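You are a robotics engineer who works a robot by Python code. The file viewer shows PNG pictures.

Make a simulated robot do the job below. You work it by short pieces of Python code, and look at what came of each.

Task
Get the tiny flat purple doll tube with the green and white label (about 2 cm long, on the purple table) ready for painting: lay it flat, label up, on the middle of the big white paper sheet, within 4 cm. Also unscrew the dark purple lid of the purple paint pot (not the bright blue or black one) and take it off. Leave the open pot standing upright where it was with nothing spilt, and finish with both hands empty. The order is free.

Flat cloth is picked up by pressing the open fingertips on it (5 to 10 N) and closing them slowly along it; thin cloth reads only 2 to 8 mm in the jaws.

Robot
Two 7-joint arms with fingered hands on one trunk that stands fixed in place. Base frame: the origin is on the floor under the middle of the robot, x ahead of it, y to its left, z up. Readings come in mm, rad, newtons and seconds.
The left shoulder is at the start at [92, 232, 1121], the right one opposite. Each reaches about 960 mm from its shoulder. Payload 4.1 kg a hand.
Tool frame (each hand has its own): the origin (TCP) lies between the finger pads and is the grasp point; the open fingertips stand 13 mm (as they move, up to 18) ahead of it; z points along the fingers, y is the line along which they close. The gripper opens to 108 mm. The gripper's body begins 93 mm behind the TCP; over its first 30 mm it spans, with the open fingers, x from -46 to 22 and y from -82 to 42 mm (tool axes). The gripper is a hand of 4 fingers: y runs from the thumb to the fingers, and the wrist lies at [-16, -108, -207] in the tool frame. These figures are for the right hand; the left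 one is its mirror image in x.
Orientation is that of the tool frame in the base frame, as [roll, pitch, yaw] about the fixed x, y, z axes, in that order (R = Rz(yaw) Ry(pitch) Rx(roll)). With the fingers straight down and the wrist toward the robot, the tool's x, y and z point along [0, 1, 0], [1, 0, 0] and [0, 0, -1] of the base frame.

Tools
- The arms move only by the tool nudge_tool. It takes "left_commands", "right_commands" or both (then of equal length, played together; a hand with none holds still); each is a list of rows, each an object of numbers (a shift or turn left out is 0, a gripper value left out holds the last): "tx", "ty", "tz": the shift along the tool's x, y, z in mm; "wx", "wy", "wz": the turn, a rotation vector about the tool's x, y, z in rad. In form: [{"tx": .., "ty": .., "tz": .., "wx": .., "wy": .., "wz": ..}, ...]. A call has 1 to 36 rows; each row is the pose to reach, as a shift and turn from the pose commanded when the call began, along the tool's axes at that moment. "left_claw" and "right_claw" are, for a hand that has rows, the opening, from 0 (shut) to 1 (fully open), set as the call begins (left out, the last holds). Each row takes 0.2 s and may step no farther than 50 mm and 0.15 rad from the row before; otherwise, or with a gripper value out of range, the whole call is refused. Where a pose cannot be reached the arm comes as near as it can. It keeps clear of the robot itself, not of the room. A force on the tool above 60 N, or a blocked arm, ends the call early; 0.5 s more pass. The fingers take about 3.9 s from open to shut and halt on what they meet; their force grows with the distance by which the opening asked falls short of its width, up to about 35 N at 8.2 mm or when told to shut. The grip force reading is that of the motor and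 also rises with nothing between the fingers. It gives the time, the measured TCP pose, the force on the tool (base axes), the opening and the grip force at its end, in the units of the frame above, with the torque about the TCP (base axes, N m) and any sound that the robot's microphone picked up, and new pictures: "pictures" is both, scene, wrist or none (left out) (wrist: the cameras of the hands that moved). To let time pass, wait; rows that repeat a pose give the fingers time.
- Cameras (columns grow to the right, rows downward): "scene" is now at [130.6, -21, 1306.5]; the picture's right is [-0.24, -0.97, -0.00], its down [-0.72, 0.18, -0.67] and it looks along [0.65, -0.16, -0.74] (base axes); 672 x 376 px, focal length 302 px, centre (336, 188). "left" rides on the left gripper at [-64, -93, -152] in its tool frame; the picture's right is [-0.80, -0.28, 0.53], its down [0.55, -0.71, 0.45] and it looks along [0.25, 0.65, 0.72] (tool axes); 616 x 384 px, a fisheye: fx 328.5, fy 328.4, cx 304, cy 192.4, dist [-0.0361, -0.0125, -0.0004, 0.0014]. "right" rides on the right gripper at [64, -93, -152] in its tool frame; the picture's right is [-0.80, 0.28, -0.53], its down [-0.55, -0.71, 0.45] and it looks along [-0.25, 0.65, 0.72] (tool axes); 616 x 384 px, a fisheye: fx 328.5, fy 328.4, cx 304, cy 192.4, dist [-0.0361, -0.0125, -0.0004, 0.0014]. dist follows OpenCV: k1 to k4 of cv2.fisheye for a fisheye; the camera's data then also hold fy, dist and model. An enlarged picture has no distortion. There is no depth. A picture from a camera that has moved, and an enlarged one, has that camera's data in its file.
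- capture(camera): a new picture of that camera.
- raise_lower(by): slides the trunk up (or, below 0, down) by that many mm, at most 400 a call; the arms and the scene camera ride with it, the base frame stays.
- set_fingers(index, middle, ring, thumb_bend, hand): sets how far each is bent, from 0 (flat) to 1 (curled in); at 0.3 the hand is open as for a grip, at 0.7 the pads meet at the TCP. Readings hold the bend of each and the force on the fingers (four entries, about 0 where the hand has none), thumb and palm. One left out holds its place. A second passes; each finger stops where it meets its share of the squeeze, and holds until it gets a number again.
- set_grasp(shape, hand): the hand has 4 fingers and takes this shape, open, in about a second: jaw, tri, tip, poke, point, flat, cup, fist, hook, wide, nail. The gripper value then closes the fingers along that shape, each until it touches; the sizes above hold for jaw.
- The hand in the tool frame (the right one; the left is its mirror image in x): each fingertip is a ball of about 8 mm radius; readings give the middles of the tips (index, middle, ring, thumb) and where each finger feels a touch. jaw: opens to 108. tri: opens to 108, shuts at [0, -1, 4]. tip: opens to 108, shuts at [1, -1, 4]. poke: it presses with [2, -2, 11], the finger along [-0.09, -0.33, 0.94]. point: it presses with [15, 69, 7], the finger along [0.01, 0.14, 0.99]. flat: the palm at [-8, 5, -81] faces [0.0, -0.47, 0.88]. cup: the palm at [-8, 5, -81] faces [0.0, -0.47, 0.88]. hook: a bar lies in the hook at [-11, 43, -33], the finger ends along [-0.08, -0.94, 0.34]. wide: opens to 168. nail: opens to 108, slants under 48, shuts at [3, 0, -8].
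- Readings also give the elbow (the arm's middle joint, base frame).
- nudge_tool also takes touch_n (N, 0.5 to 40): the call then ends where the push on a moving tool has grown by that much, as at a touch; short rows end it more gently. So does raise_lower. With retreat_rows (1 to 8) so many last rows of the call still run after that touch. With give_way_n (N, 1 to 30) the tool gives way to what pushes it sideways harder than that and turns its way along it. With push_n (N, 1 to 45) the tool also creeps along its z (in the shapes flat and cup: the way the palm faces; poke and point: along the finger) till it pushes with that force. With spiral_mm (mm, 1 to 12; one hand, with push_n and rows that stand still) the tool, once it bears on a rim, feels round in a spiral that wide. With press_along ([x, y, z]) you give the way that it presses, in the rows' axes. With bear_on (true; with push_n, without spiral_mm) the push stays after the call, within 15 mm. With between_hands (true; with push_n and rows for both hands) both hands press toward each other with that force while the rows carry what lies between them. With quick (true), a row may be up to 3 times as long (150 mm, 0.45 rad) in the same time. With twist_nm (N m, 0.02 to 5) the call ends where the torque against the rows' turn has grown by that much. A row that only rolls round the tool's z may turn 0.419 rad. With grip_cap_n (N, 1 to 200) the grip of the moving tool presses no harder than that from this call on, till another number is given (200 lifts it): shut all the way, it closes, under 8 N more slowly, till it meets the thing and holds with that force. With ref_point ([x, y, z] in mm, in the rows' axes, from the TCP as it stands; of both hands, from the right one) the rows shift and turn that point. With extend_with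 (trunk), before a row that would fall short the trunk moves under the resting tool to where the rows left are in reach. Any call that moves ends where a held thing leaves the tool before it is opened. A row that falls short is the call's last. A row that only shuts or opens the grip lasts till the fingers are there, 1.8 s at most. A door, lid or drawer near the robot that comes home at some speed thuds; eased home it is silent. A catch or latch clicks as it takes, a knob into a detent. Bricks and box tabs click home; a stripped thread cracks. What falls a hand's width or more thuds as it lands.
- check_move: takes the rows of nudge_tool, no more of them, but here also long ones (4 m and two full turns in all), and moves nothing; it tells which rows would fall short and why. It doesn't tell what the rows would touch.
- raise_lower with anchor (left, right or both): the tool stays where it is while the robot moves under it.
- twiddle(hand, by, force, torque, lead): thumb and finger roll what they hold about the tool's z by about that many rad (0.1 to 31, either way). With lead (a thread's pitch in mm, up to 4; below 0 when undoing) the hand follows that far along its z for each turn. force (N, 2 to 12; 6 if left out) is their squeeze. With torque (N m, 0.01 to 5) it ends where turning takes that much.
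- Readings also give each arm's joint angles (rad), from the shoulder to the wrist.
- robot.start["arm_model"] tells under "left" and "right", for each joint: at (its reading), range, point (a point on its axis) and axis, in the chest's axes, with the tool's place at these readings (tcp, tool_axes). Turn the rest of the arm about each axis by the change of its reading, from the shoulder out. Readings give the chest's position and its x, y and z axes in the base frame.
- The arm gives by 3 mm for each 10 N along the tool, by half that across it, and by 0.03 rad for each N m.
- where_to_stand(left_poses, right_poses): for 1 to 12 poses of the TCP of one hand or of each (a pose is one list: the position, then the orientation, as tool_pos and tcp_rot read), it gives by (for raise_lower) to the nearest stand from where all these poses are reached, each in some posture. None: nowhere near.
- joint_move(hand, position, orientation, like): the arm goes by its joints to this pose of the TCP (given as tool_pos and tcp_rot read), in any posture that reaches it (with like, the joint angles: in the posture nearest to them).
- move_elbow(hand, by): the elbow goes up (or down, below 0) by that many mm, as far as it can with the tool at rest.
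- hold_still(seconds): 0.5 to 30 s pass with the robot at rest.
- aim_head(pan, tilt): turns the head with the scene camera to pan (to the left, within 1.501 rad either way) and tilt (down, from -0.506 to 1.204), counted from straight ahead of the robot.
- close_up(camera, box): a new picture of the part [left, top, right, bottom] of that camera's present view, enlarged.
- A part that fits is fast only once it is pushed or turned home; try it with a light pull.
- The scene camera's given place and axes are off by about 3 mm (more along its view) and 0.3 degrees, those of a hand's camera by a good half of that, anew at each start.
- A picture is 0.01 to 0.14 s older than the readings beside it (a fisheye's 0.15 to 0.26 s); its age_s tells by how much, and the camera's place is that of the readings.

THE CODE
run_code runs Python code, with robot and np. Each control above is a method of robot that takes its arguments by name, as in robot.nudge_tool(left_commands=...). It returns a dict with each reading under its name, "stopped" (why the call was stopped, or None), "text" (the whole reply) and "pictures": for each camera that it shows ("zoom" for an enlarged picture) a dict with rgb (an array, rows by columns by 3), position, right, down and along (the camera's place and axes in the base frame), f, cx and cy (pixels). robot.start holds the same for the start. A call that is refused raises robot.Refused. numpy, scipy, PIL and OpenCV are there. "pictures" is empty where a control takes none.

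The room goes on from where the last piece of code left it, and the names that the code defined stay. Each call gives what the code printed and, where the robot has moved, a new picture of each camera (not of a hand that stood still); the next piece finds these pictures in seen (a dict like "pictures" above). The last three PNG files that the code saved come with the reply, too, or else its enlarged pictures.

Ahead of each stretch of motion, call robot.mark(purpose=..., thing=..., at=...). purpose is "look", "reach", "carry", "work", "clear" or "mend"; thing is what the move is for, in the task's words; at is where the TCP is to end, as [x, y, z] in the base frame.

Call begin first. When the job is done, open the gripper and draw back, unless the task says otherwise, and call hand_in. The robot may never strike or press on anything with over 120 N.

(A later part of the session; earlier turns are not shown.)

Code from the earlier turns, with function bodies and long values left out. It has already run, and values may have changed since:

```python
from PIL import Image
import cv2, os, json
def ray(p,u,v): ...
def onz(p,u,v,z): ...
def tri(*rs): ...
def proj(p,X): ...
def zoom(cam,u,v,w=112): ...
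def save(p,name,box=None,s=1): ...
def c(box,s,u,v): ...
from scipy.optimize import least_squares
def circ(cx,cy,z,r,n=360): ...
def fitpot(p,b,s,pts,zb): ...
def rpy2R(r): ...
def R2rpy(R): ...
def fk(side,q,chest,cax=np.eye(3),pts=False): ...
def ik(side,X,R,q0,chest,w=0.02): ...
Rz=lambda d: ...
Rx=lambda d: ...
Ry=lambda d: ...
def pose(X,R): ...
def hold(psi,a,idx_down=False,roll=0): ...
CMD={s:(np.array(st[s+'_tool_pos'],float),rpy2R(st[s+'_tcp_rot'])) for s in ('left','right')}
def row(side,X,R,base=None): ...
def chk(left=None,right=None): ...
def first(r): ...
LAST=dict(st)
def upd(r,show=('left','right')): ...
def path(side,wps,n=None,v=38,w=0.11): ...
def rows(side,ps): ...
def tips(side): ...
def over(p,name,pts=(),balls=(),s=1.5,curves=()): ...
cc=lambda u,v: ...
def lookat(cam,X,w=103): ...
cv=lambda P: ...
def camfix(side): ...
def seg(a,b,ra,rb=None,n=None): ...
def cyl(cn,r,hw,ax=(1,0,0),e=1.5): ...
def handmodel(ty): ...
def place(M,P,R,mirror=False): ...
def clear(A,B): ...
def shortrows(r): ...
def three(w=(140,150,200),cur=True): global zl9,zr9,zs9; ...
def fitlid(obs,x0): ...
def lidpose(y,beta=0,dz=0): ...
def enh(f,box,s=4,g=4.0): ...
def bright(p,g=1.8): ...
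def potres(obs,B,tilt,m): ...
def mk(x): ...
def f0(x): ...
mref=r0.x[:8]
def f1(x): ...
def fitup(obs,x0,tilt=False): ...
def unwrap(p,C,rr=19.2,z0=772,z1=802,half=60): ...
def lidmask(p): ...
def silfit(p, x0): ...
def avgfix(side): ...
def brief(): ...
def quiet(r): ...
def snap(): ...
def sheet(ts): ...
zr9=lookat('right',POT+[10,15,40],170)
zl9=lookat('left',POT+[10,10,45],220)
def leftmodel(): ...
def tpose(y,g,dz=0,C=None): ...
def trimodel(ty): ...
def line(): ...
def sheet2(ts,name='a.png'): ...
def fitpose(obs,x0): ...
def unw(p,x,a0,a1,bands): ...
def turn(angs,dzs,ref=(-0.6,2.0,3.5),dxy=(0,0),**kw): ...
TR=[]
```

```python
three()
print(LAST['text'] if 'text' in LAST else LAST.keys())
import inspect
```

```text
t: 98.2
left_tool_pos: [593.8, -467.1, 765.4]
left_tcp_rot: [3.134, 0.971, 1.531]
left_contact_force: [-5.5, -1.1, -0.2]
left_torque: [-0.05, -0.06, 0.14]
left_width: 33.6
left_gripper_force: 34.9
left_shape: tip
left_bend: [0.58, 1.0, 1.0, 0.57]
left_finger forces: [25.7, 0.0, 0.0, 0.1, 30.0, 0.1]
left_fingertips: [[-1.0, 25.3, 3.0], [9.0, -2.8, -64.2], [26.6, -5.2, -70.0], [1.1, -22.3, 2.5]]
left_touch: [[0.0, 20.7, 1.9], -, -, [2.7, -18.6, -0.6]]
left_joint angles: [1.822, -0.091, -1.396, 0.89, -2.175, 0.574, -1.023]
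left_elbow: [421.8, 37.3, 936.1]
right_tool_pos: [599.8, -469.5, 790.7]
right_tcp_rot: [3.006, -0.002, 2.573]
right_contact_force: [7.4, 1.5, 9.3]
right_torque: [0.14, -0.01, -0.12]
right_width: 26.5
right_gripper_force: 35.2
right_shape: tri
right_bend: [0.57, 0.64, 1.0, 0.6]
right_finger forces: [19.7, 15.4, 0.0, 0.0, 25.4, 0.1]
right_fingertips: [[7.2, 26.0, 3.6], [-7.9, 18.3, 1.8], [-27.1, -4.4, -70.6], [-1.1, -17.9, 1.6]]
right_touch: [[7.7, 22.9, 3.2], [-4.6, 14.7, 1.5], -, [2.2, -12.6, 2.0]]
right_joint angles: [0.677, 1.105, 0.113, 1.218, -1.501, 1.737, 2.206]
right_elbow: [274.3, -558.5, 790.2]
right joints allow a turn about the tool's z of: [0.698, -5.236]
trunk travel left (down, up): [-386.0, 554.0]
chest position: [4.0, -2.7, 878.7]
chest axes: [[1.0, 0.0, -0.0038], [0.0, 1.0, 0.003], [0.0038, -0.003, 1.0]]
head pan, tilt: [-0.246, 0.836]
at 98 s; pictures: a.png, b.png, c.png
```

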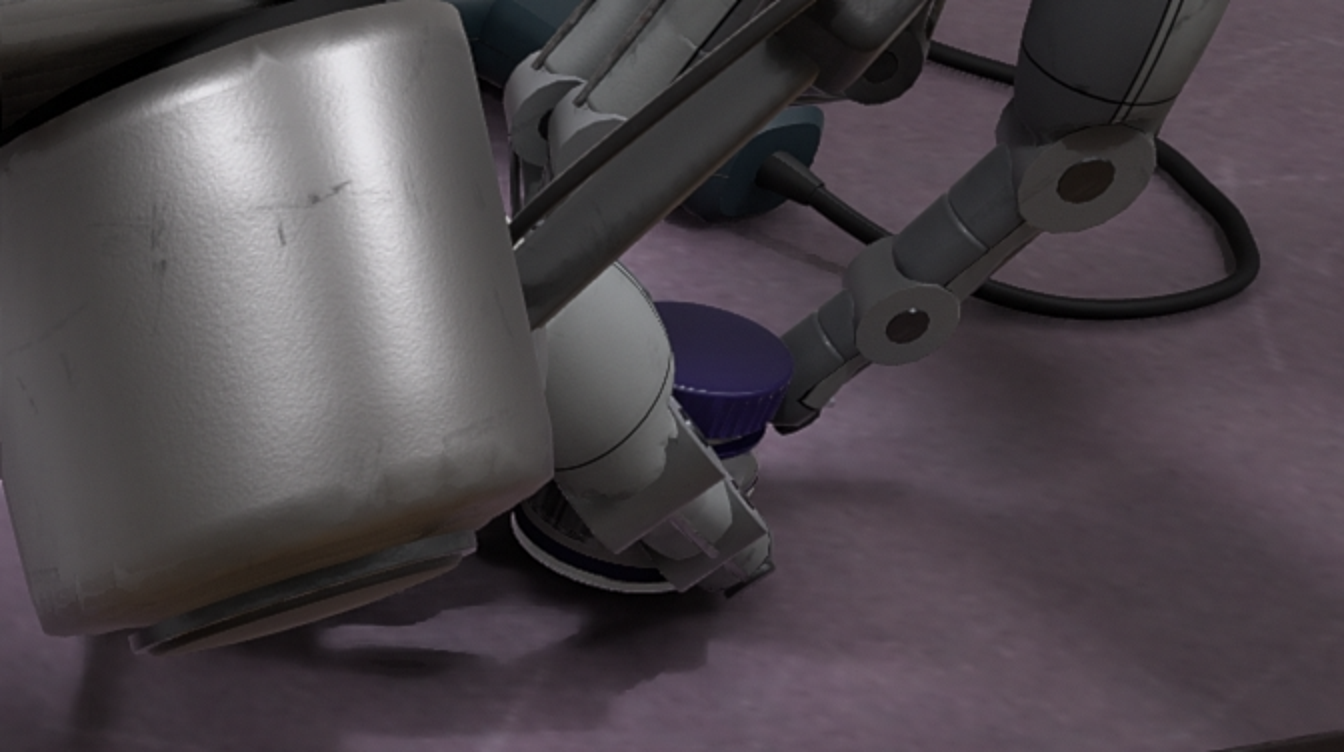

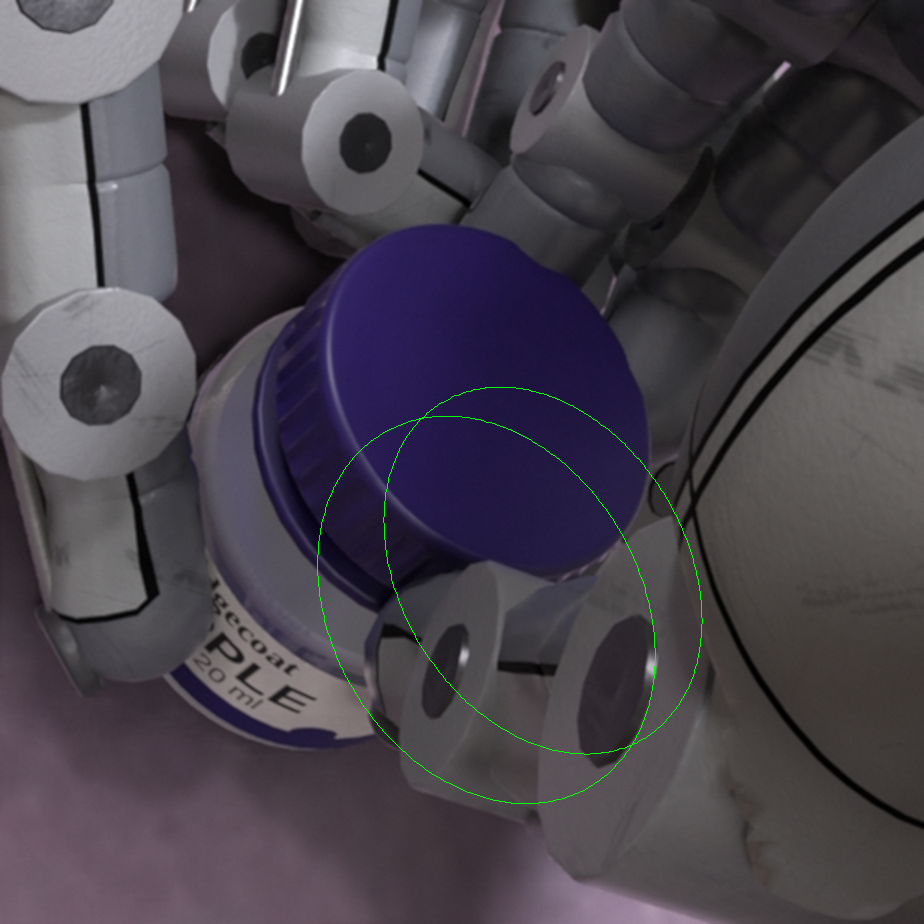

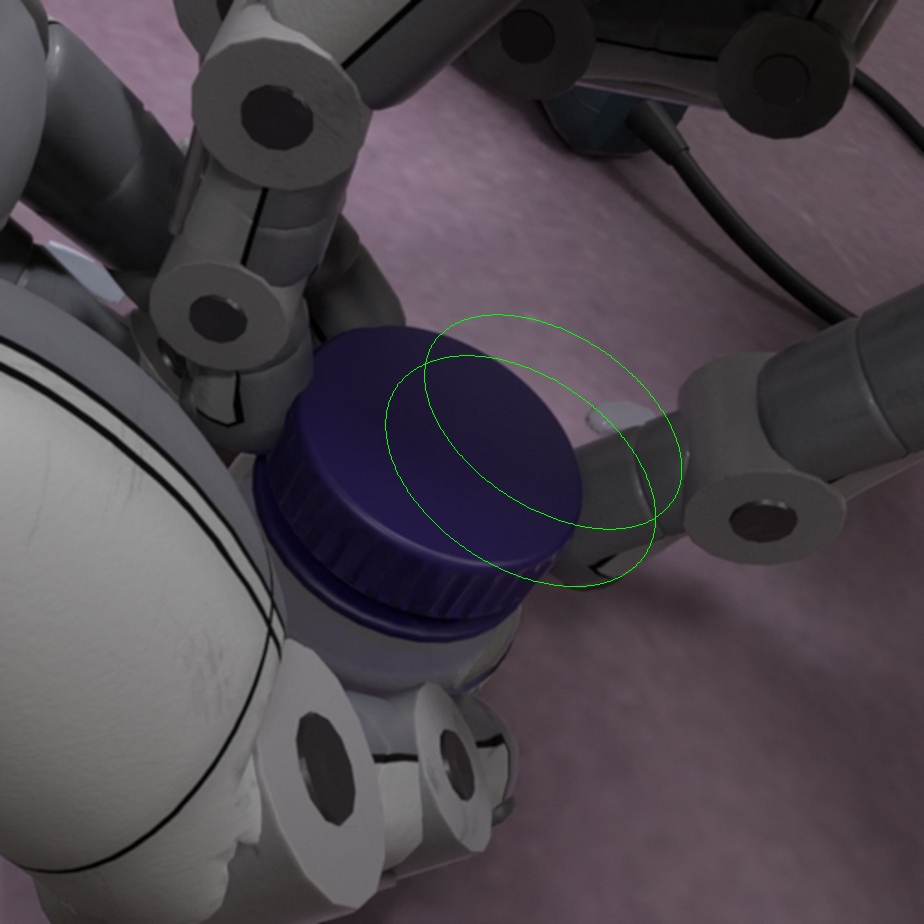

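```python
sheet2(TR[-3:])
for t in TR[-4:]:
    L=t['L'];print(L['t'],np.degrees(L['right_tcp_rot'][2])-90,L['right_torque'],L['left_torque'],L['right_fingertips'],L['right_tool_pos'],L['left_tool_pos'],np.degrees(L['left_tcp_rot']))
```

```text
95.1 12.101079092312702 [-0.07, 0.09, 0.05] [0.02, -0.06, -0.01] [[10.6, 23.1, 4.9], [-11.0, 21.8, 3.6], [-26.3, -7.4, -65.7], [-0.3, -21.7, 3.2]] [599.2, -465.4, 793.3] [598.2, -463.8, 766.1] [179.565  55.577  87.376]
96.4 26.08124929350477 [0.02, 0.12, -0.42] [0.05, -0.06, 0.39] [[7.1, 24.4, 4.1], [-11.7, 22.4, 5.1], [-27.1, -4.4, -70.6], [-0.3, -21.7, 3.2]] [598.0, -466.8, 791.8] [598.0, -465.2, 764.6] [179.508  55.577  88.35 ]
97.3 33.18592595312698 [-0.04, 0.12, -0.32] [-0.02, -0.04, 0.29] [[7.1, 24.4, 4.1], [-11.7, 22.4, 5.1], [-27.1, -4.4, -70.6], [-1.0, -19.8, 1.2]] [597.5, -465.0, 791.4] [596.9, -466.2, 766.2] [179.622  55.52   88.121]
98.2 57.4220406871608 [0.14, -0.01, -0.12] [-0.05, -0.06, 0.14] [[7.2, 26.0, 3.6], [-7.9, 18.3, 1.8], [-27.1, -4.4, -70.6], [-1.1, -17.9, 1.6]] [599.8, -469.5, 790.7] [593.8, -467.1, 765.4] [179.565  55.634  87.72 ]
at 98 s; pictures: a.png
```

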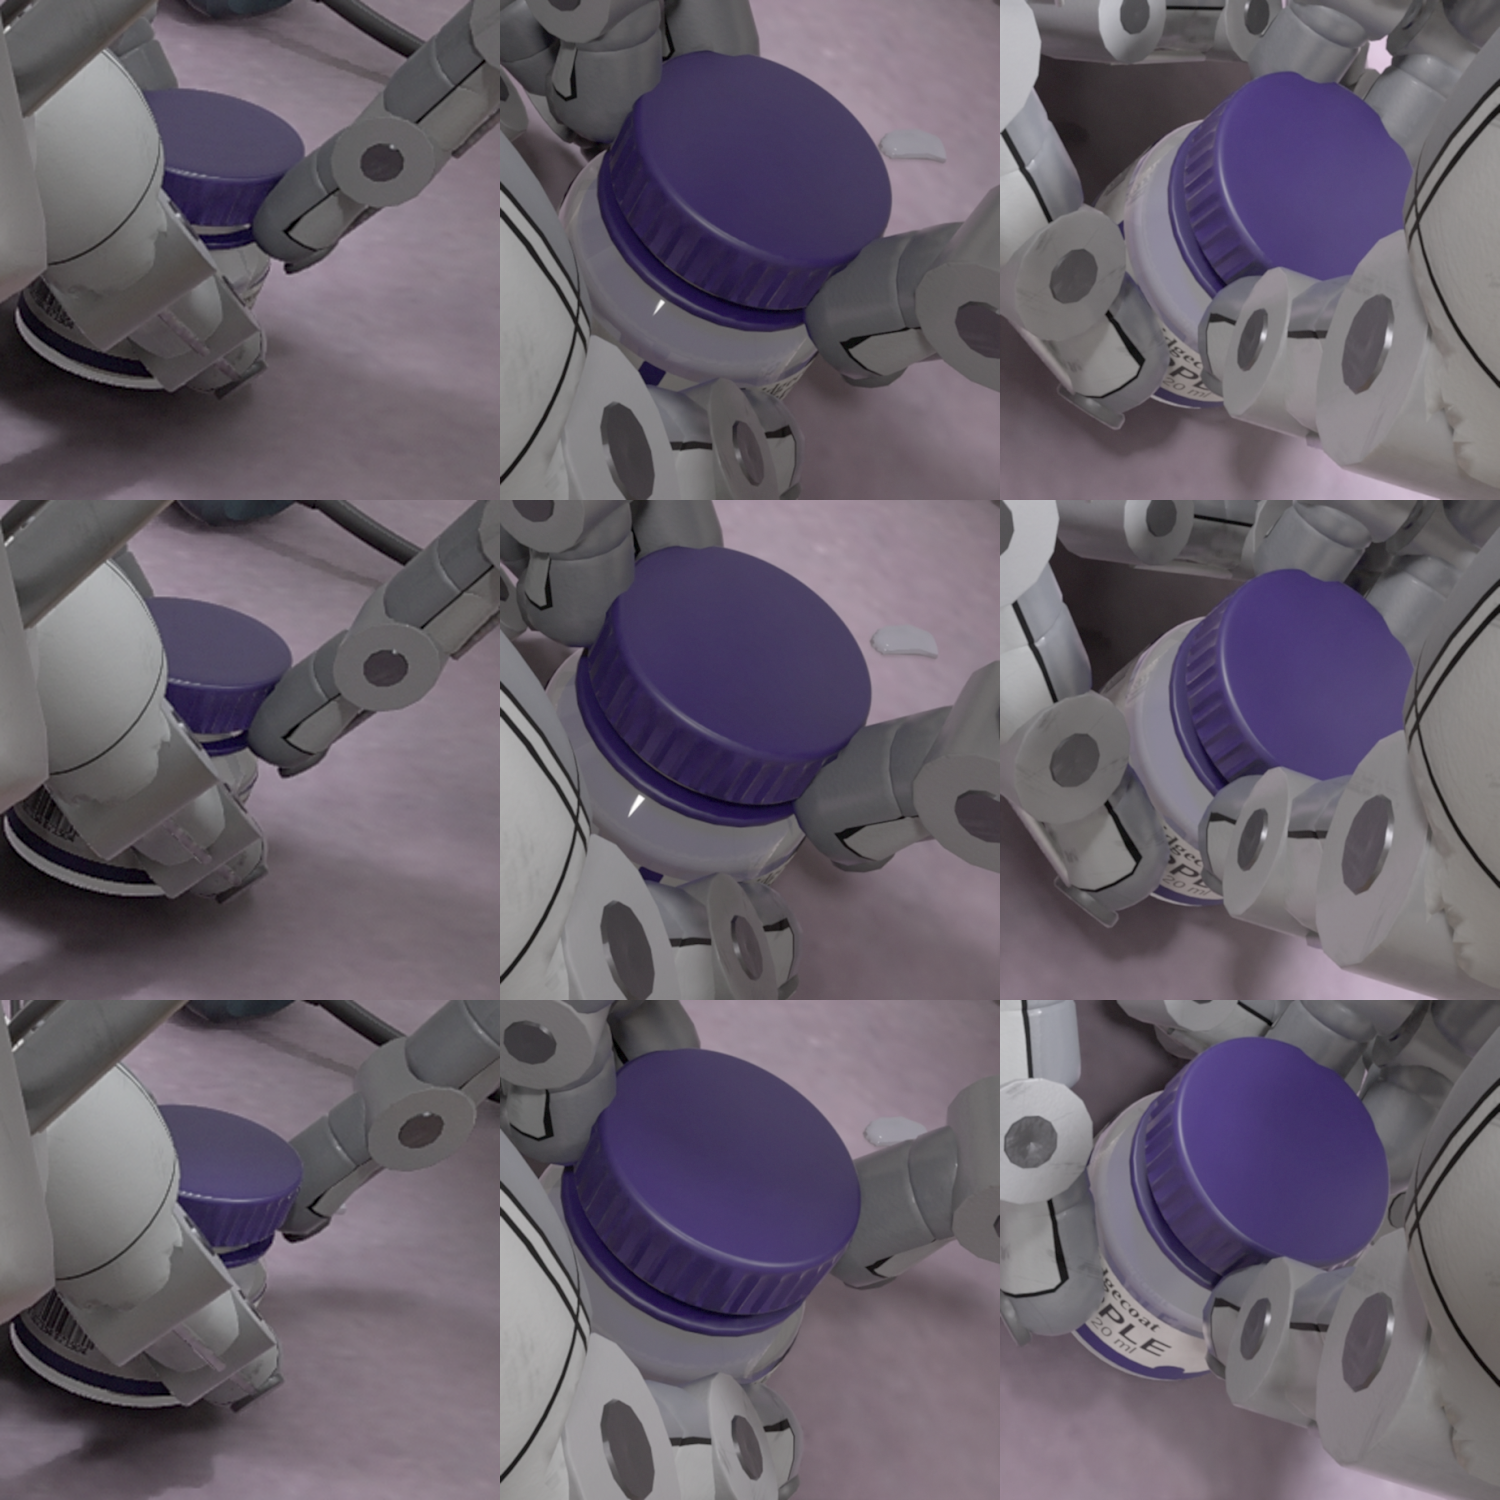

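```python
ob=[(zr9,[(330,350),(340,410),(370,470),(420,525),(520,578),(590,565),(630,520),(650,450),(630,360),(600,315),(500,235),(440,226),(380,240),(345,280)]),
(zl9,[(300,410),(320,465),(380,525),(450,558),(510,565),(560,545),(582,490),(560,430),(500,365),(440,335),(380,327),(330,345)])]
x,s=fitlid(ob,[598,-466,795,18]);print(x,s)
for o in ob:
    r=least_squares(lambda x:[np.hypot(*(onz(o[0],*cc(*q),x[2])[:2]-x[:2]))-18.3 for q in o[1]],[598,-466,795]);print(r.x,np.std(r.fun))
    for sd in('left','right'):
        P,R=CMD[sd];print(sd,R.T@(r.x-[0,0,4 if sd=='right' else 30]-camfix(sd)))
print(CMD)
```

```text
[ 595.955 -461.464  794.659   18.233] 0.9560711389121854
[ 596.213 -461.974  795.765] 0.2145822055756678
left [ 2.16   2.218 -4.015]
right [ 8.257  3.013 -1.617]
[ 596.151 -463.029  792.805] 0.25469914105975616
left [ 4.007  2.18  -1.473]
right [7.735 1.7   1.19 ]
{'left': (array([ 593.846, -466.431,  765.272]), array([[ 0.022,  0.999, -0.025],
       [ 0.564, -0.034, -0.825],
       [-0.825,  0.004, -0.564]])), 'right': (array([ 601.677, -468.75 ,  789.739]), array([[-0.843,  0.534,  0.071],
       [ 0.538,  0.835,  0.115],
       [ 0.002,  0.135, -0.991]]))}
at 98 s; pictures: none, as the robot has not moved
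```

```python
z=robot.close_up(camera='right',box=[270,150,390,270])['pictures']['zoom'];over(bright(z,1.8),'a.png')
z=robot.close_up(camera='left',box=[205,150,325,270])['pictures']['zoom'];over(bright(z,1.8),'b.png')
p=robot.capture(camera='scene')['pictures']['scene'];over(p,'c.png',s=2)
```

```text
at 98 s; pictures: a.png, b.png, c.png
```

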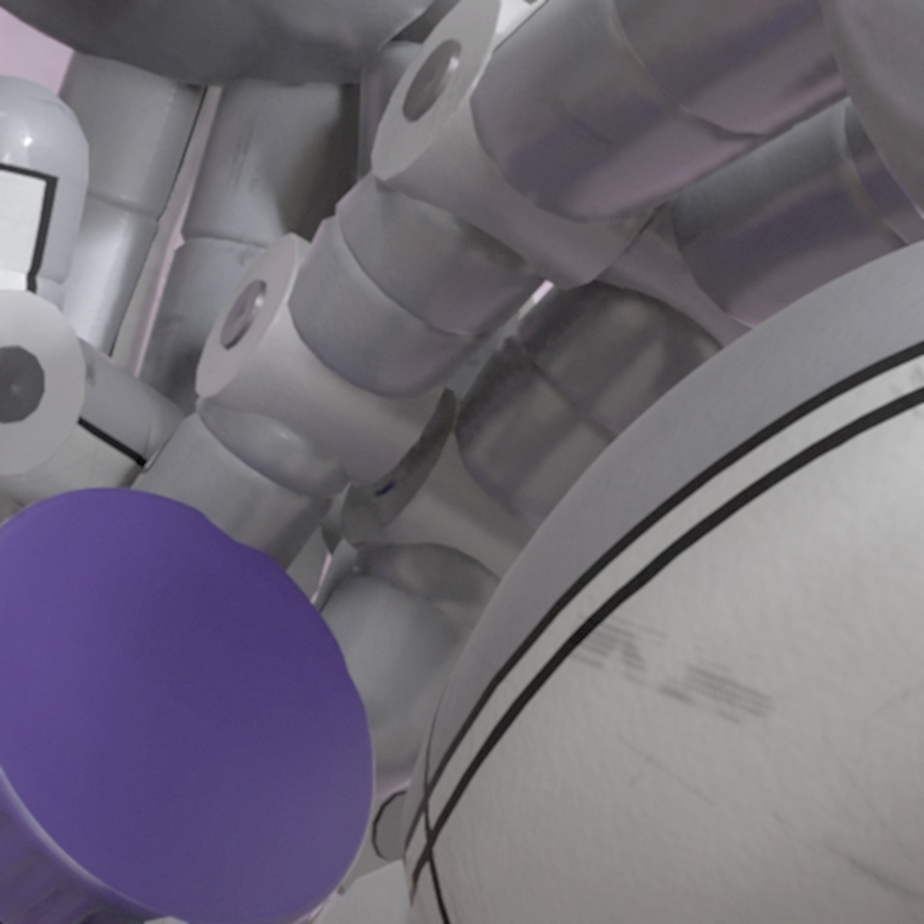

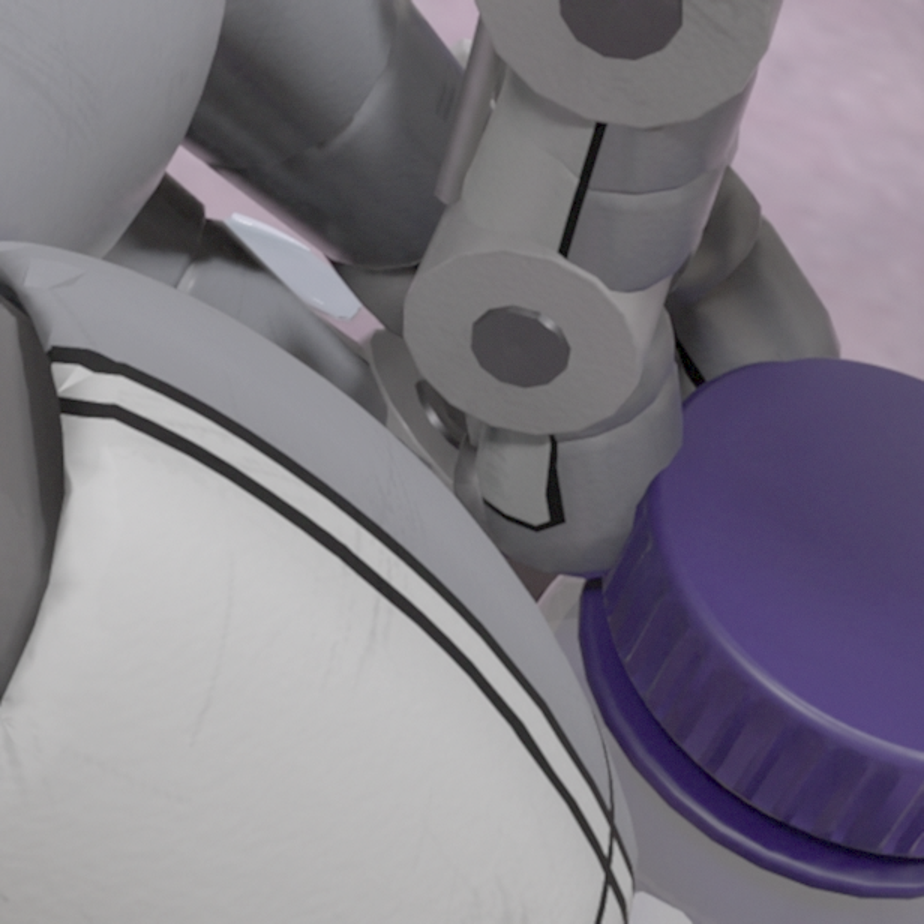

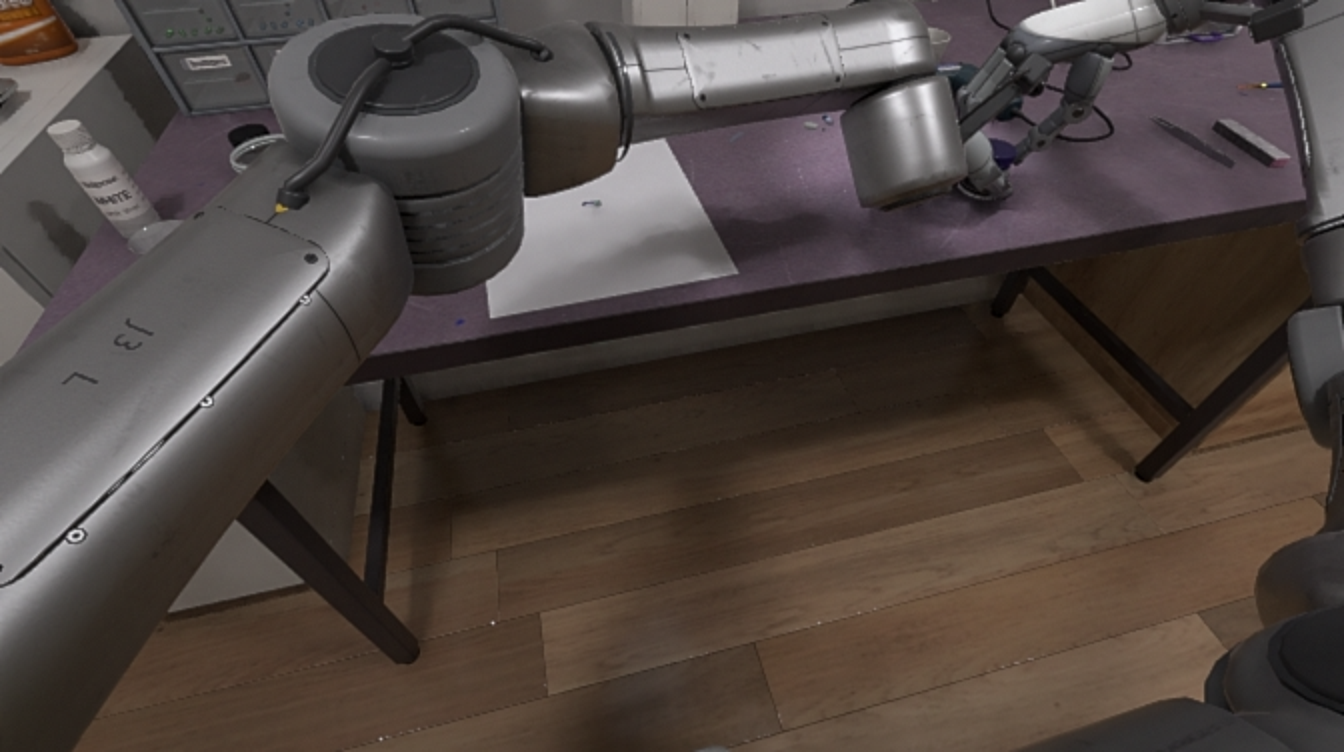

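```python
print(mref)
LM=place(leftmodel(),*CMD['left'])
print(clear(place(trimodel(24),*CMD['right'],mirror=True),LM)[:4])
over(bright(TR[-2]['zr'],1.8),'a.png');over(bright(TR[-1]['zr'],1.8),'b.png')
ims=[cv2.resize(bright(t['zs'],1.8)['rgb'][80:300,195:395],None,fx=4,fy=4,interpolation=cv2.INTER_CUBIC) for t in TR[-2:]]
Image.fromarray(np.hstack(ims)).save('c.png')
```

```text
[45.08  18.625 36.495 19.43  31.109 18.667 21.436  4.09 ]
[(-4.5, 'middle', 'index'), (-0.6, 'index', 'middle'), (5.2, 'middle', 'middle'), (8.2, 'index', 'index')]
at 98 s; pictures: a.png, b.png, c.png
```

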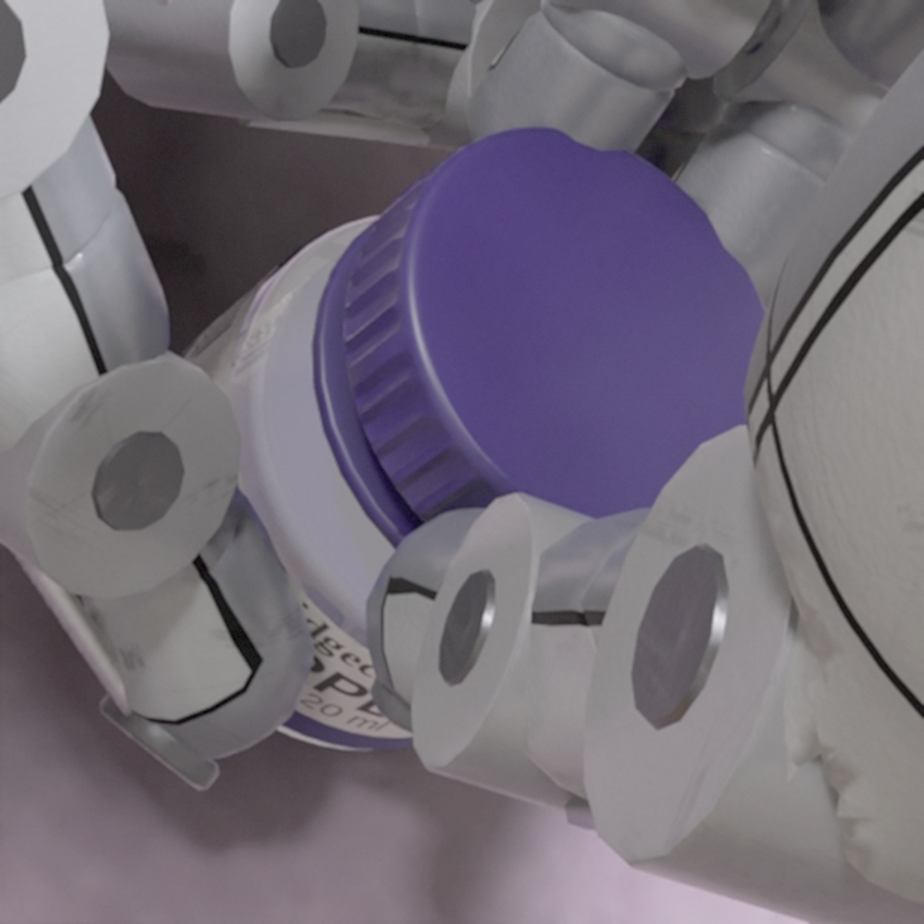

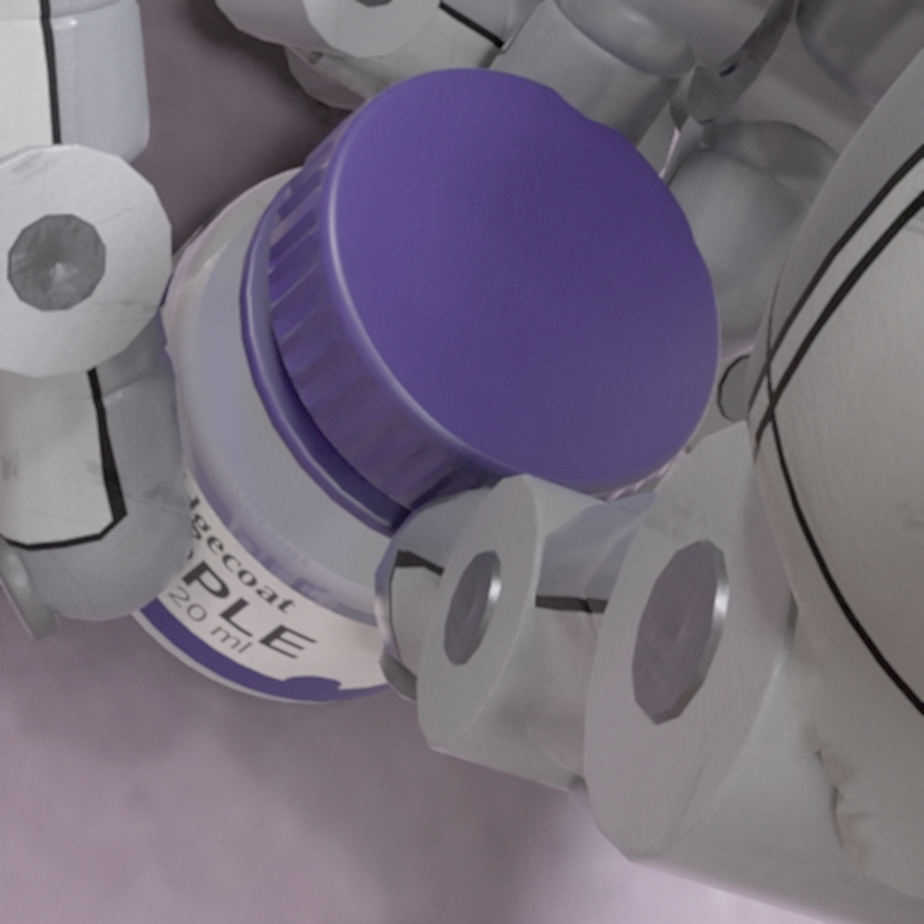

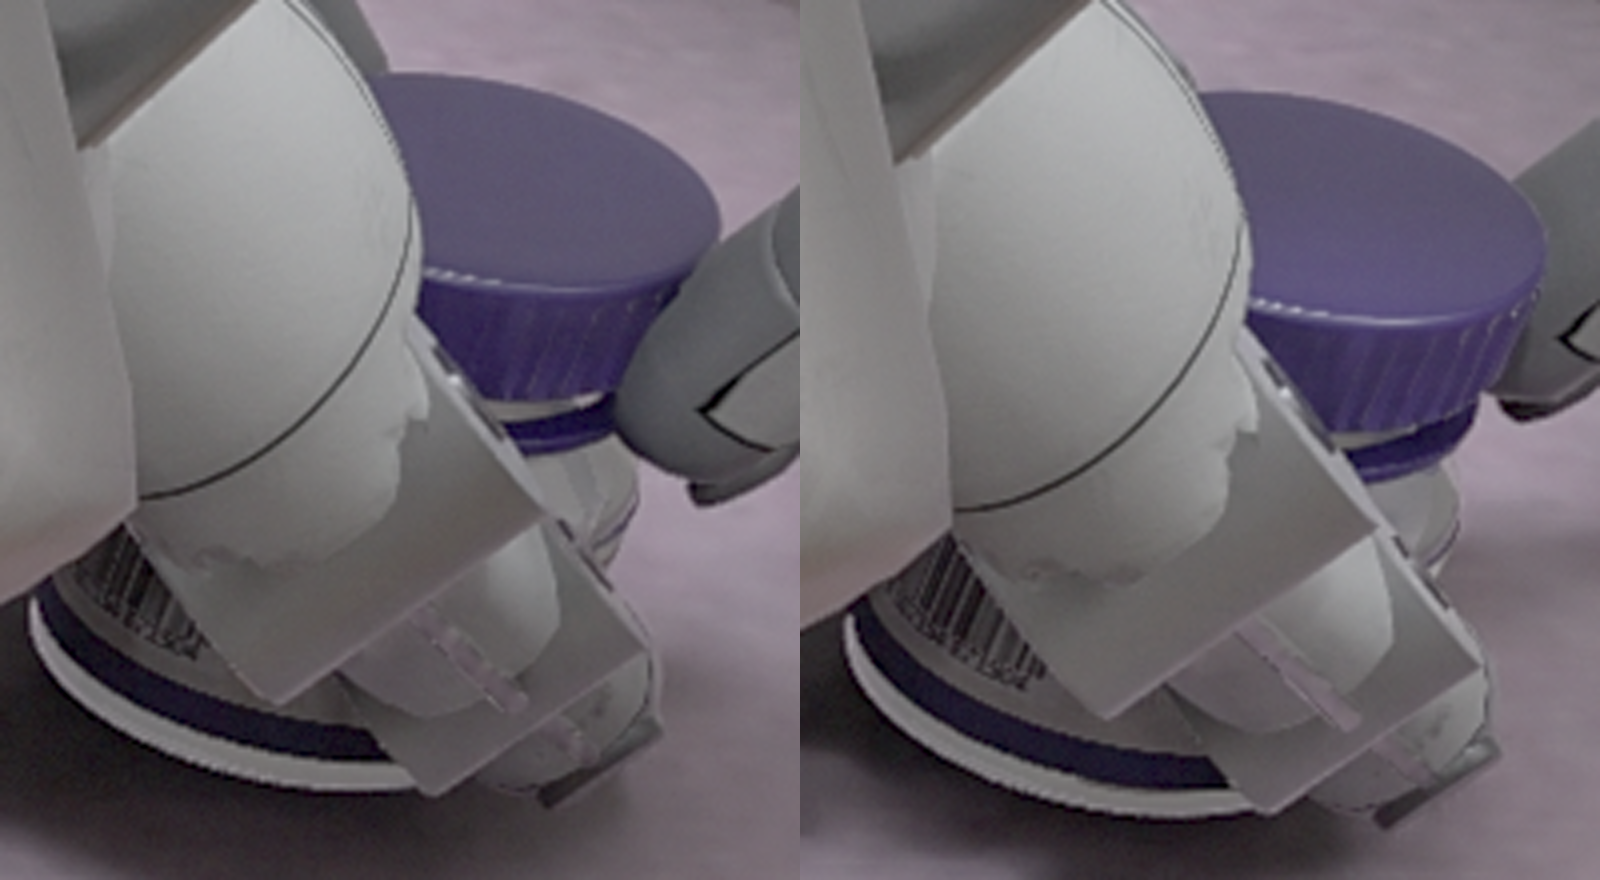

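```python
pa={'top':[(470,145),(540,128),(660,175),(715,228),(755,295),(412,280),(425,370),(480,465)],'lidbot':[(345,320),(355,410),(385,475),(415,518)],'ring':[(315,350),(328,440),(360,510),(385,540),(325,280)],'labtop':[(310,603),(340,630),(368,652)],'labbot':[(295,712),(340,731),(400,738)]}
pb={'top':[(400,85),(470,68),(540,87),(640,155),(685,220),(720,340),(690,440),(600,492),(330,240),(355,330),(410,405)],'lidbot':[(270,300),(290,385),(335,455),(400,503)],'ring':[(240,310),(255,390),(300,465),(370,527)],'labtop':[(205,505),(260,565),(320,605),(370,622)],'labbot':[(160,600),(210,647),(265,677),(360,688)]}
xa,sa=fitpose([(TR[-2]['zr'],(0,0),1.5,pa)],[597,-463,750.5]);xb,sb=fitpose([(TR[-1]['zr'],(0,0),1.5,pb)],[597,-463,750.5])
print(xa,sa,xb,sb)
ims=[unw(t['zr'],x,120,240,[(45,30,19.3),(22,4,21.4)]) for t,x in((TR[-2],xa),(TR[-1],xb))]
n=250
Image.fromarray(np.vstack([ims[0][:n],ims[1][:n],ims[0][n:],ims[1][n:]])).save('a.png')
```

```text
[ 600.895 -461.055  748.73     0.066    0.004] 0.2947506589341585 [ 599.797 -458.943  747.487    0.037   -0.032] 0.4166647208508392
at 98 s; pictures: a.png
```

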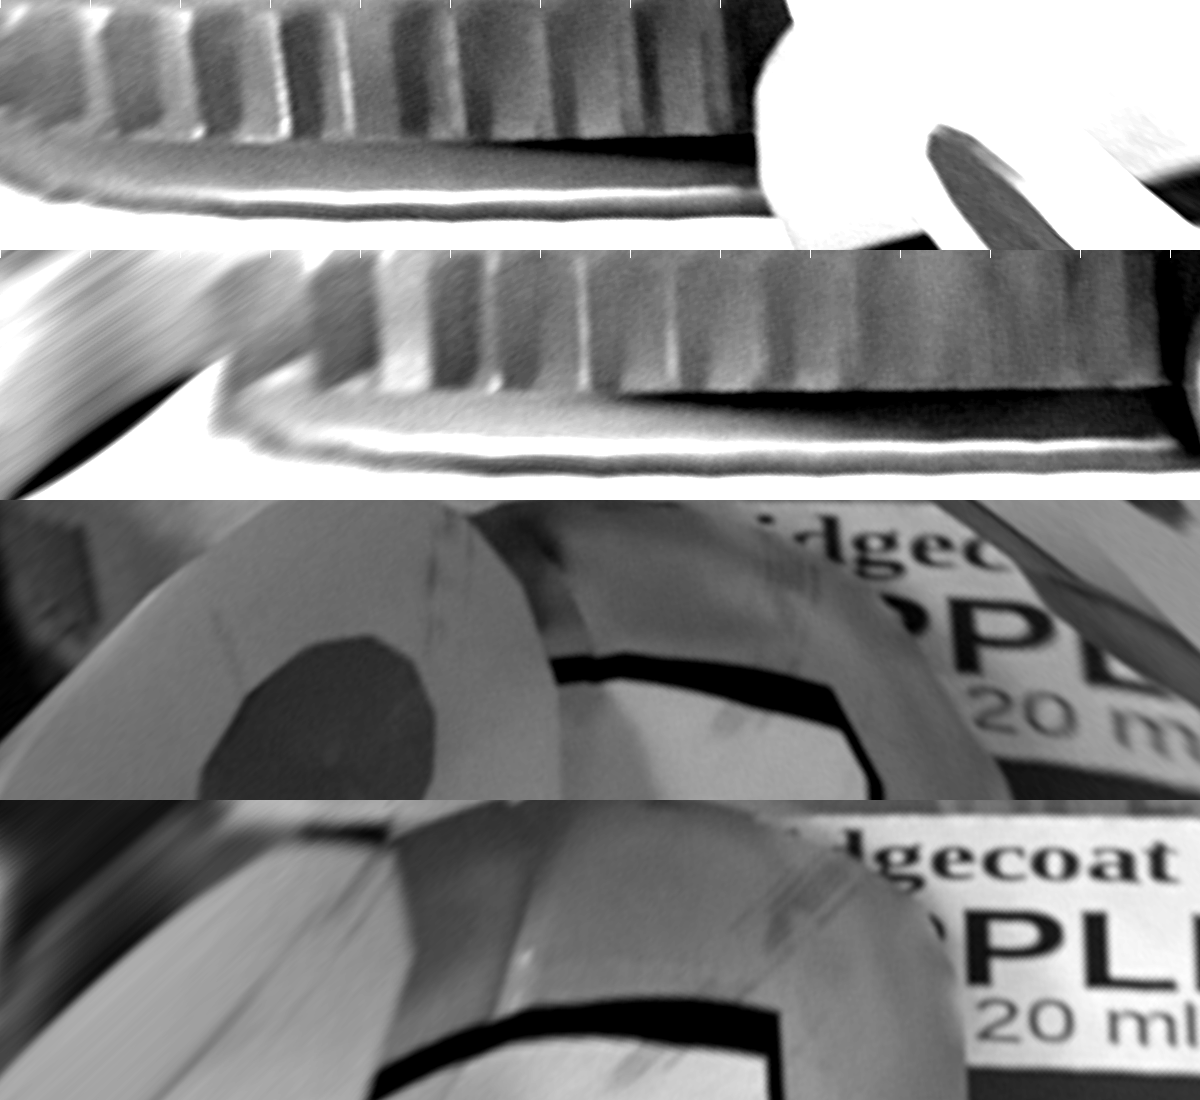

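```python
for t in TR:
    L=t['L'];print(L['t'],L['right_shape'],round(np.degrees(L['right_tcp_rot'][2])%360-90,1),'Lyaw',round(np.degrees(L['left_tcp_rot'][2]),1),'T',L['right_torque'][2],L['left_torque'][2],'F',L['right_contact_force'],L['left_contact_force'],'ff',L['right_finger forces'],L['left_finger forces'],'w',L['right_width'],L['left_width'])
    print('      ',[l for l in L['text'].split('\n') if '_touch' in l])
Cc=np.array([596.2,-462.5,792.])
for name,M in(('tri',trimodel(23)),('tip',handmodel(23))):
  for y in range(-20,200,10):
    out=[]
    for g in(-7,0,10):
        out.append(clear(place(M,*tpose(y,g),mirror=True),LM)[0])
    print(name,y,out)
```

```text
95.1 tri 12.1 Lyaw 87.4 T 0.05 -0.01 F [-1.8, -1.3, -0.2] [1.4, 1.2, 0.8] ff [14.7, 15.4, 0.0, 0.0, 32.2, 0.0] [30.0, 0.1, 0.0, 0.1, 28.7, 0.0] w 26.5 33.5
       ['left_touch: [[-0.9, 22.7, 3.7], -, -, [1.2, -17.1, 1.9]]', 'right_touch: [[7.9, 19.1, 3.8], [-9.3, 17.3, 2.9], -, [-1.2, -15.6, 2.7]]']
96.4 tri 26.1 Lyaw 88.4 T -0.42 0.39 F [-1.9, -0.2, 5.7] [2.6, 1.1, -0.3] ff [17.9, 20.1, 0.0, 0.1, 37.6, 0.0] [30.6, 0.1, 0.0, 0.0, 29.7, 0.0] w 26.6 33.9
       ['left_touch: [[0.0, 22.6, 4.1], -, -, [1.7, -17.7, 2.2]]', 'right_touch: [[5.9, 19.5, 2.6], [-9.2, 18.7, 3.1], -, [-0.9, -15.2, 2.1]]']
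97.3 tri 33.2 Lyaw 88.1 T -0.32 0.29 F [-2.5, 3.7, 10.2] [3.1, -4.2, -0.2] ff [18.6, 19.7, 0.0, 0.1, 37.7, 0.0] [27.1, 0.1, 0.0, 0.0, 27.6, 0.0] w 26.8 33.9
       ['left_touch: [[-0.3, 22.6, 2.3], -, -, [1.7, -16.8, 0.9]]', 'right_touch: [[5.9, 20.5, 3.2], [-8.9, 19.1, 3.5], -, [-0.9, -15.9, 2.7]]']
98.2 tri 57.4 Lyaw 87.7 T -0.12 0.14 F [7.4, 1.5, 9.3] [-5.5, -1.1, -0.2] ff [19.7, 15.4, 0.0, 0.0, 25.4, 0.1] [25.7, 0.0, 0.0, 0.1, 30.0, 0.1] w 26.5 33.6
       ['left_touch: [[0.0, 20.7, 1.9], -, -, [2.7, -18.6, -0.6]]', 'right_touch: [[7.7, 22.9, 3.2], [-4.6, 14.7, 1.5], -, [2.2, -12.6, 2.0]]']
tri -20 [(-14.7, 'cam', 'cam'), (1.7, 'index', 'index'), (-2.1, 'index', 'index')]
tri -10 [(-17.5, 'cam', 'cam'), (-0.5, 'index', 'index'), (-2.3, 'index', 'index')]
tri 0 [(-3.3, 'cam', 'cam'), (-0.3, 'index', 'index'), (-2.0, 'index', 'index')]
tri 10 [(1.4, 'index', 'index'), (0.4, 'index', 'index'), (-2.7, 'index', 'index')]
tri 20 [(3.8, 'index', 'index'), (1.5, 'index', 'index'), (-2.5, 'index', 'index')]
tri 30 [(3.1, 'middle', 'index'), (1.2, 'index', 'middle'), (-1.7, 'index', 'middle')]
tri 40 [(2.0, 'middle', 'index'), (-0.2, 'index', 'middle'), (-3.5, 'index', 'middle')]
tri 50 [(1.5, 'index', 'middle'), (-1.5, 'index', 'middle'), (-4.3, 'index', 'middle')]
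tri 60 [(0.2, 'index', 'middle'), (-2.4, 'index', 'middle'), (-6.7, 'middle', 'index')]
tri 70 [(-0.9, 'index', 'middle'), (-2.6, 'index', 'middle'), (-9.0, 'middle', 'index')]
tri 80 [(-0.6, 'index', 'middle'), (-2.0, 'index', 'middle'), (-8.5, 'middle', 'index')]
tri 90 [(0.3, 'index', 'middle'), (-1.7, 'index', 'middle'), (-8.2, 'middle', 'palm')]
tri 100 [(0.6, 'middle', 'middle'), (-1.1, 'middle', 'middle'), (-5.8, 'middle', 'palm')]
tri 110 [(-0.6, 'middle', 'middle'), (-1.6, 'middle', 'middle'), (-3.6, 'middle', 'middle')]
tri 120 [(-0.7, 'middle', 'middle'), (-2.4, 'middle', 'middle'), (-5.6, 'middle', 'thumb')]
tri 130 [(-0.1, 'middle', 'middle'), (-1.9, 'middle', 'middle'), (-7.6, 'middle', 'thumb')]
tri 140 [(1.5, 'middle', 'middle'), (-0.5, 'index', 'thumb'), (-8.4, 'middle', 'thumb')]
tri 150 [(2.9, 'index', 'thumb'), (0.8, 'index', 'thumb'), (-4.2, 'middle', 'thumb')]
tri 160 [(5.1, 'thumb', 'index'), (3.0, 'index', 'thumb'), (-1.4, 'middle', 'thumb')]
tri 170 [(3.4, 'thumb', 'index'), (3.6, 'middle', 'thumb'), (0.5, 'middle', 'thumb')]
tri 180 [(2.0, 'thumb', 'index'), (1.9, 'middle', 'thumb'), (-0.1, 'middle', 'thumb')]
tri 190 [(0.4, 'thumb', 'index'), (0.4, 'middle', 'thumb'), (-1.1, 'middle', 'thumb')]
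tip -20 [(-14.7, 'cam', 'cam'), (4.0, 'thumb', 'thumb'), (4.3, 'index', 'index')]
tip -10 [(-17.5, 'cam', 'cam'), (-0.3, 'cam', 'cam'), (2.4, 'index', 'index')]
tip 0 [(-3.3, 'cam', 'cam'), (4.2, 'cam', 'cam'), (1.4, 'index', 'index')]
tip 10 [(5.1, 'index', 'index'), (3.1, 'index', 'index'), (-1.2, 'index', 'index')]
tip 20 [(3.3, 'index', 'index'), (0.9, 'index', 'index'), (-2.8, 'index', 'index')]
tip 30 [(3.2, 'index', 'index'), (0.8, 'index', 'index'), (-3.5, 'index', 'index')]
tip 40 [(4.3, 'index', 'index'), (1.2, 'index', 'index'), (-2.8, 'index', 'index')]
tip 50 [(4.6, 'index', 'index'), (1.4, 'index', 'index'), (-1.7, 'index', 'index')]
tip 60 [(5.5, 'index', 'index'), (3.1, 'index', 'index'), (-0.6, 'index', 'index')]
tip 70 [(4.6, 'index', 'middle'), (2.3, 'index', 'middle'), (-0.4, 'index', 'middle')]
tip 80 [(3.3, 'index', 'middle'), (1.2, 'index', 'middle'), (-1.0, 'index', 'middle')]
tip 90 [(2.7, 'index', 'middle'), (0.4, 'index', 'middle'), (-2.2, 'index', 'middle')]
tip 100 [(3.0, 'index', 'middle'), (0.7, 'index', 'middle'), (-2.2, 'index', 'middle')]
tip 110 [(3.7, 'index', 'middle'), (1.3, 'index', 'middle'), (-1.3, 'index', 'middle')]
tip 120 [(4.9, 'index', 'middle'), (2.9, 'index', 'middle'), (-0.5, 'index', 'thumb')]
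tip 130 [(7.2, 'index', 'middle'), (5.3, 'index', 'thumb'), (0.7, 'index', 'thumb')]
tip 140 [(8.1, 'index', 'thumb'), (5.6, 'index', 'thumb'), (1.2, 'index', 'thumb')]
tip 150 [(6.7, 'index', 'thumb'), (4.9, 'index', 'thumb'), (2.0, 'index', 'thumb')]
tip 160 [(5.4, 'thumb', 'index'), (3.6, 'index', 'thumb'), (1.3, 'index', 'thumb')]
tip 170 [(3.8, 'thumb', 'index'), (3.9, 'index', 'thumb'), (1.8, 'index', 'thumb')]
tip 180 [(2.8, 'thumb', 'index'), (4.8, 'thumb', 'index'), (2.7, 'ring', 'thumb')]
tip 190 [(1.1, 'thumb', 'index'), (2.9, 'thumb', 'index'), (5.1, 'thumb', 'index')]
at 98 s; pictures: none, as the robot has not moved
```

```python
Cc=np.array([596.8,-462.5,791.])
P0,R0=CMD['right']
ps=[(P0+[0,0,1.5],R0),(P0+[0.5,-1,2.5],R0),(P0+[1,-1.5,4],R0),(P0+[1,-1.5,9],R0),(P0+[1,-1.5,17],Rz(-2)@R0)]
for y,dz,k in((50,23,.7),(43,27,.45),(35,30,.25),(27,31,.1),(20,32,0),(16,32,0)):
    P,R=tpose(y,-6.5,dz);ps.append((P+k*np.array([5,-7,0]),R))
print(first(chk(right=ps)))
robot.mark(purpose='reach',thing='dark purple lid of the purple paint pot',at=[float(v) for v in tpose(16,-6)[0]])
quiet(robot.nudge_tool(right_commands=rows('right',ps),right_claw=38/108));line()
print(LAST['right_width'],LAST['right_fingertips'],CMD['left'][0])
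```

```text
every row is in reach
100.9 yaw 16.5 T [0.02, 0.0, 0.0] [0.02, 0.0, -0.01] F [-0.1, -0.9, -0.8] [-0.7, -0.4, 0.2] ff [0.0, 0.0, 0.1, 0.0, 0.0, 0.0] [14.6, 0.0, 0.0, 0.1, 13.6, 0.0] 
     ['left_touch: [[-0.6, 18.1, 2.8], -, -, [2.5, -21.1, 0.8]]'] [ 594.836 -463.534  823.513] None []
38.1 [[9.7, 26.3, 4.3], [-9.4, 27.3, 4.0], [-27.2, -8.3, -59.9], [-2.1, -26.5, 2.9]] [ 597.862 -464.48   765.291]
at 101 s; pictures: scene, right, left
```

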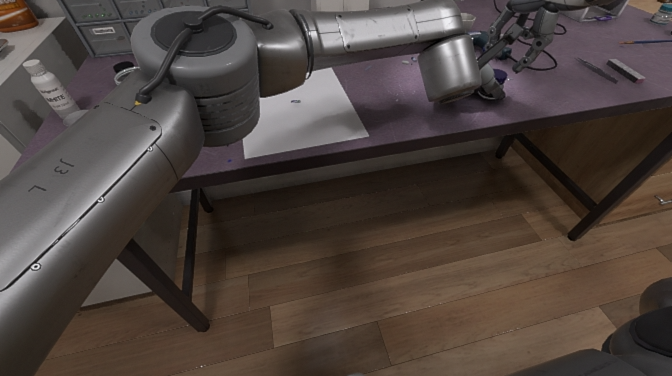

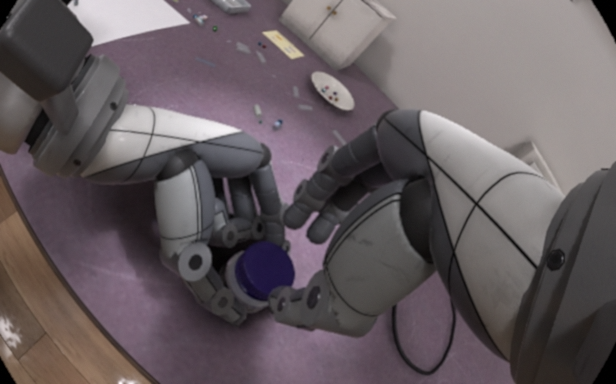

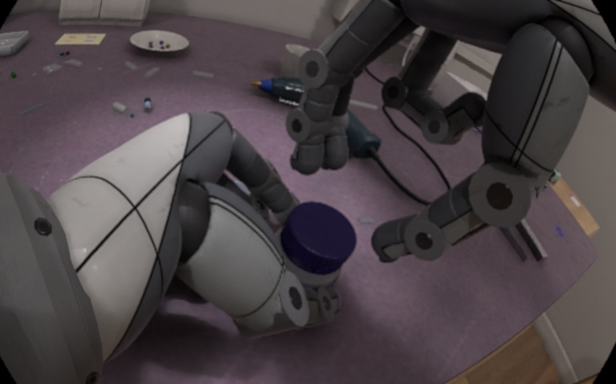

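```python
quiet(robot.set_grasp(shape='tip',hand='right'));line()
POT=np.array([597,-463,750.]);three(w=(112,120,130),cur=False)
print(LAST['left_fingertips'],LAST['left_width'],LAST['left_gripper_force'])
```

```text
101.8 yaw 16.6 T [0.04, 0.01, -0.03] [0.01, -0.01, -0.01] F [0.3, 0.9, -0.8] [0.1, 0.1, -0.3] ff [0.1, 0.1, 0.0, 0.1, 0.0, 0.1] [14.6, 0.0, 0.0, 0.0, 13.6, 0.1] 
     ['left_touch: [[-0.7, 18.4, 3.1], -, -, [2.7, -19.9, 1.2]]'] [ 594.708 -463.696  823.344] None []
[[-1.0, 21.3, 4.0], [8.4, -2.1, -63.3], [27.6, -3.8, -72.2], [1.7, -25.5, 3.0]] 34.5 16.1
at 102 s; pictures: scene, right, a.png, b.png, c.png
```

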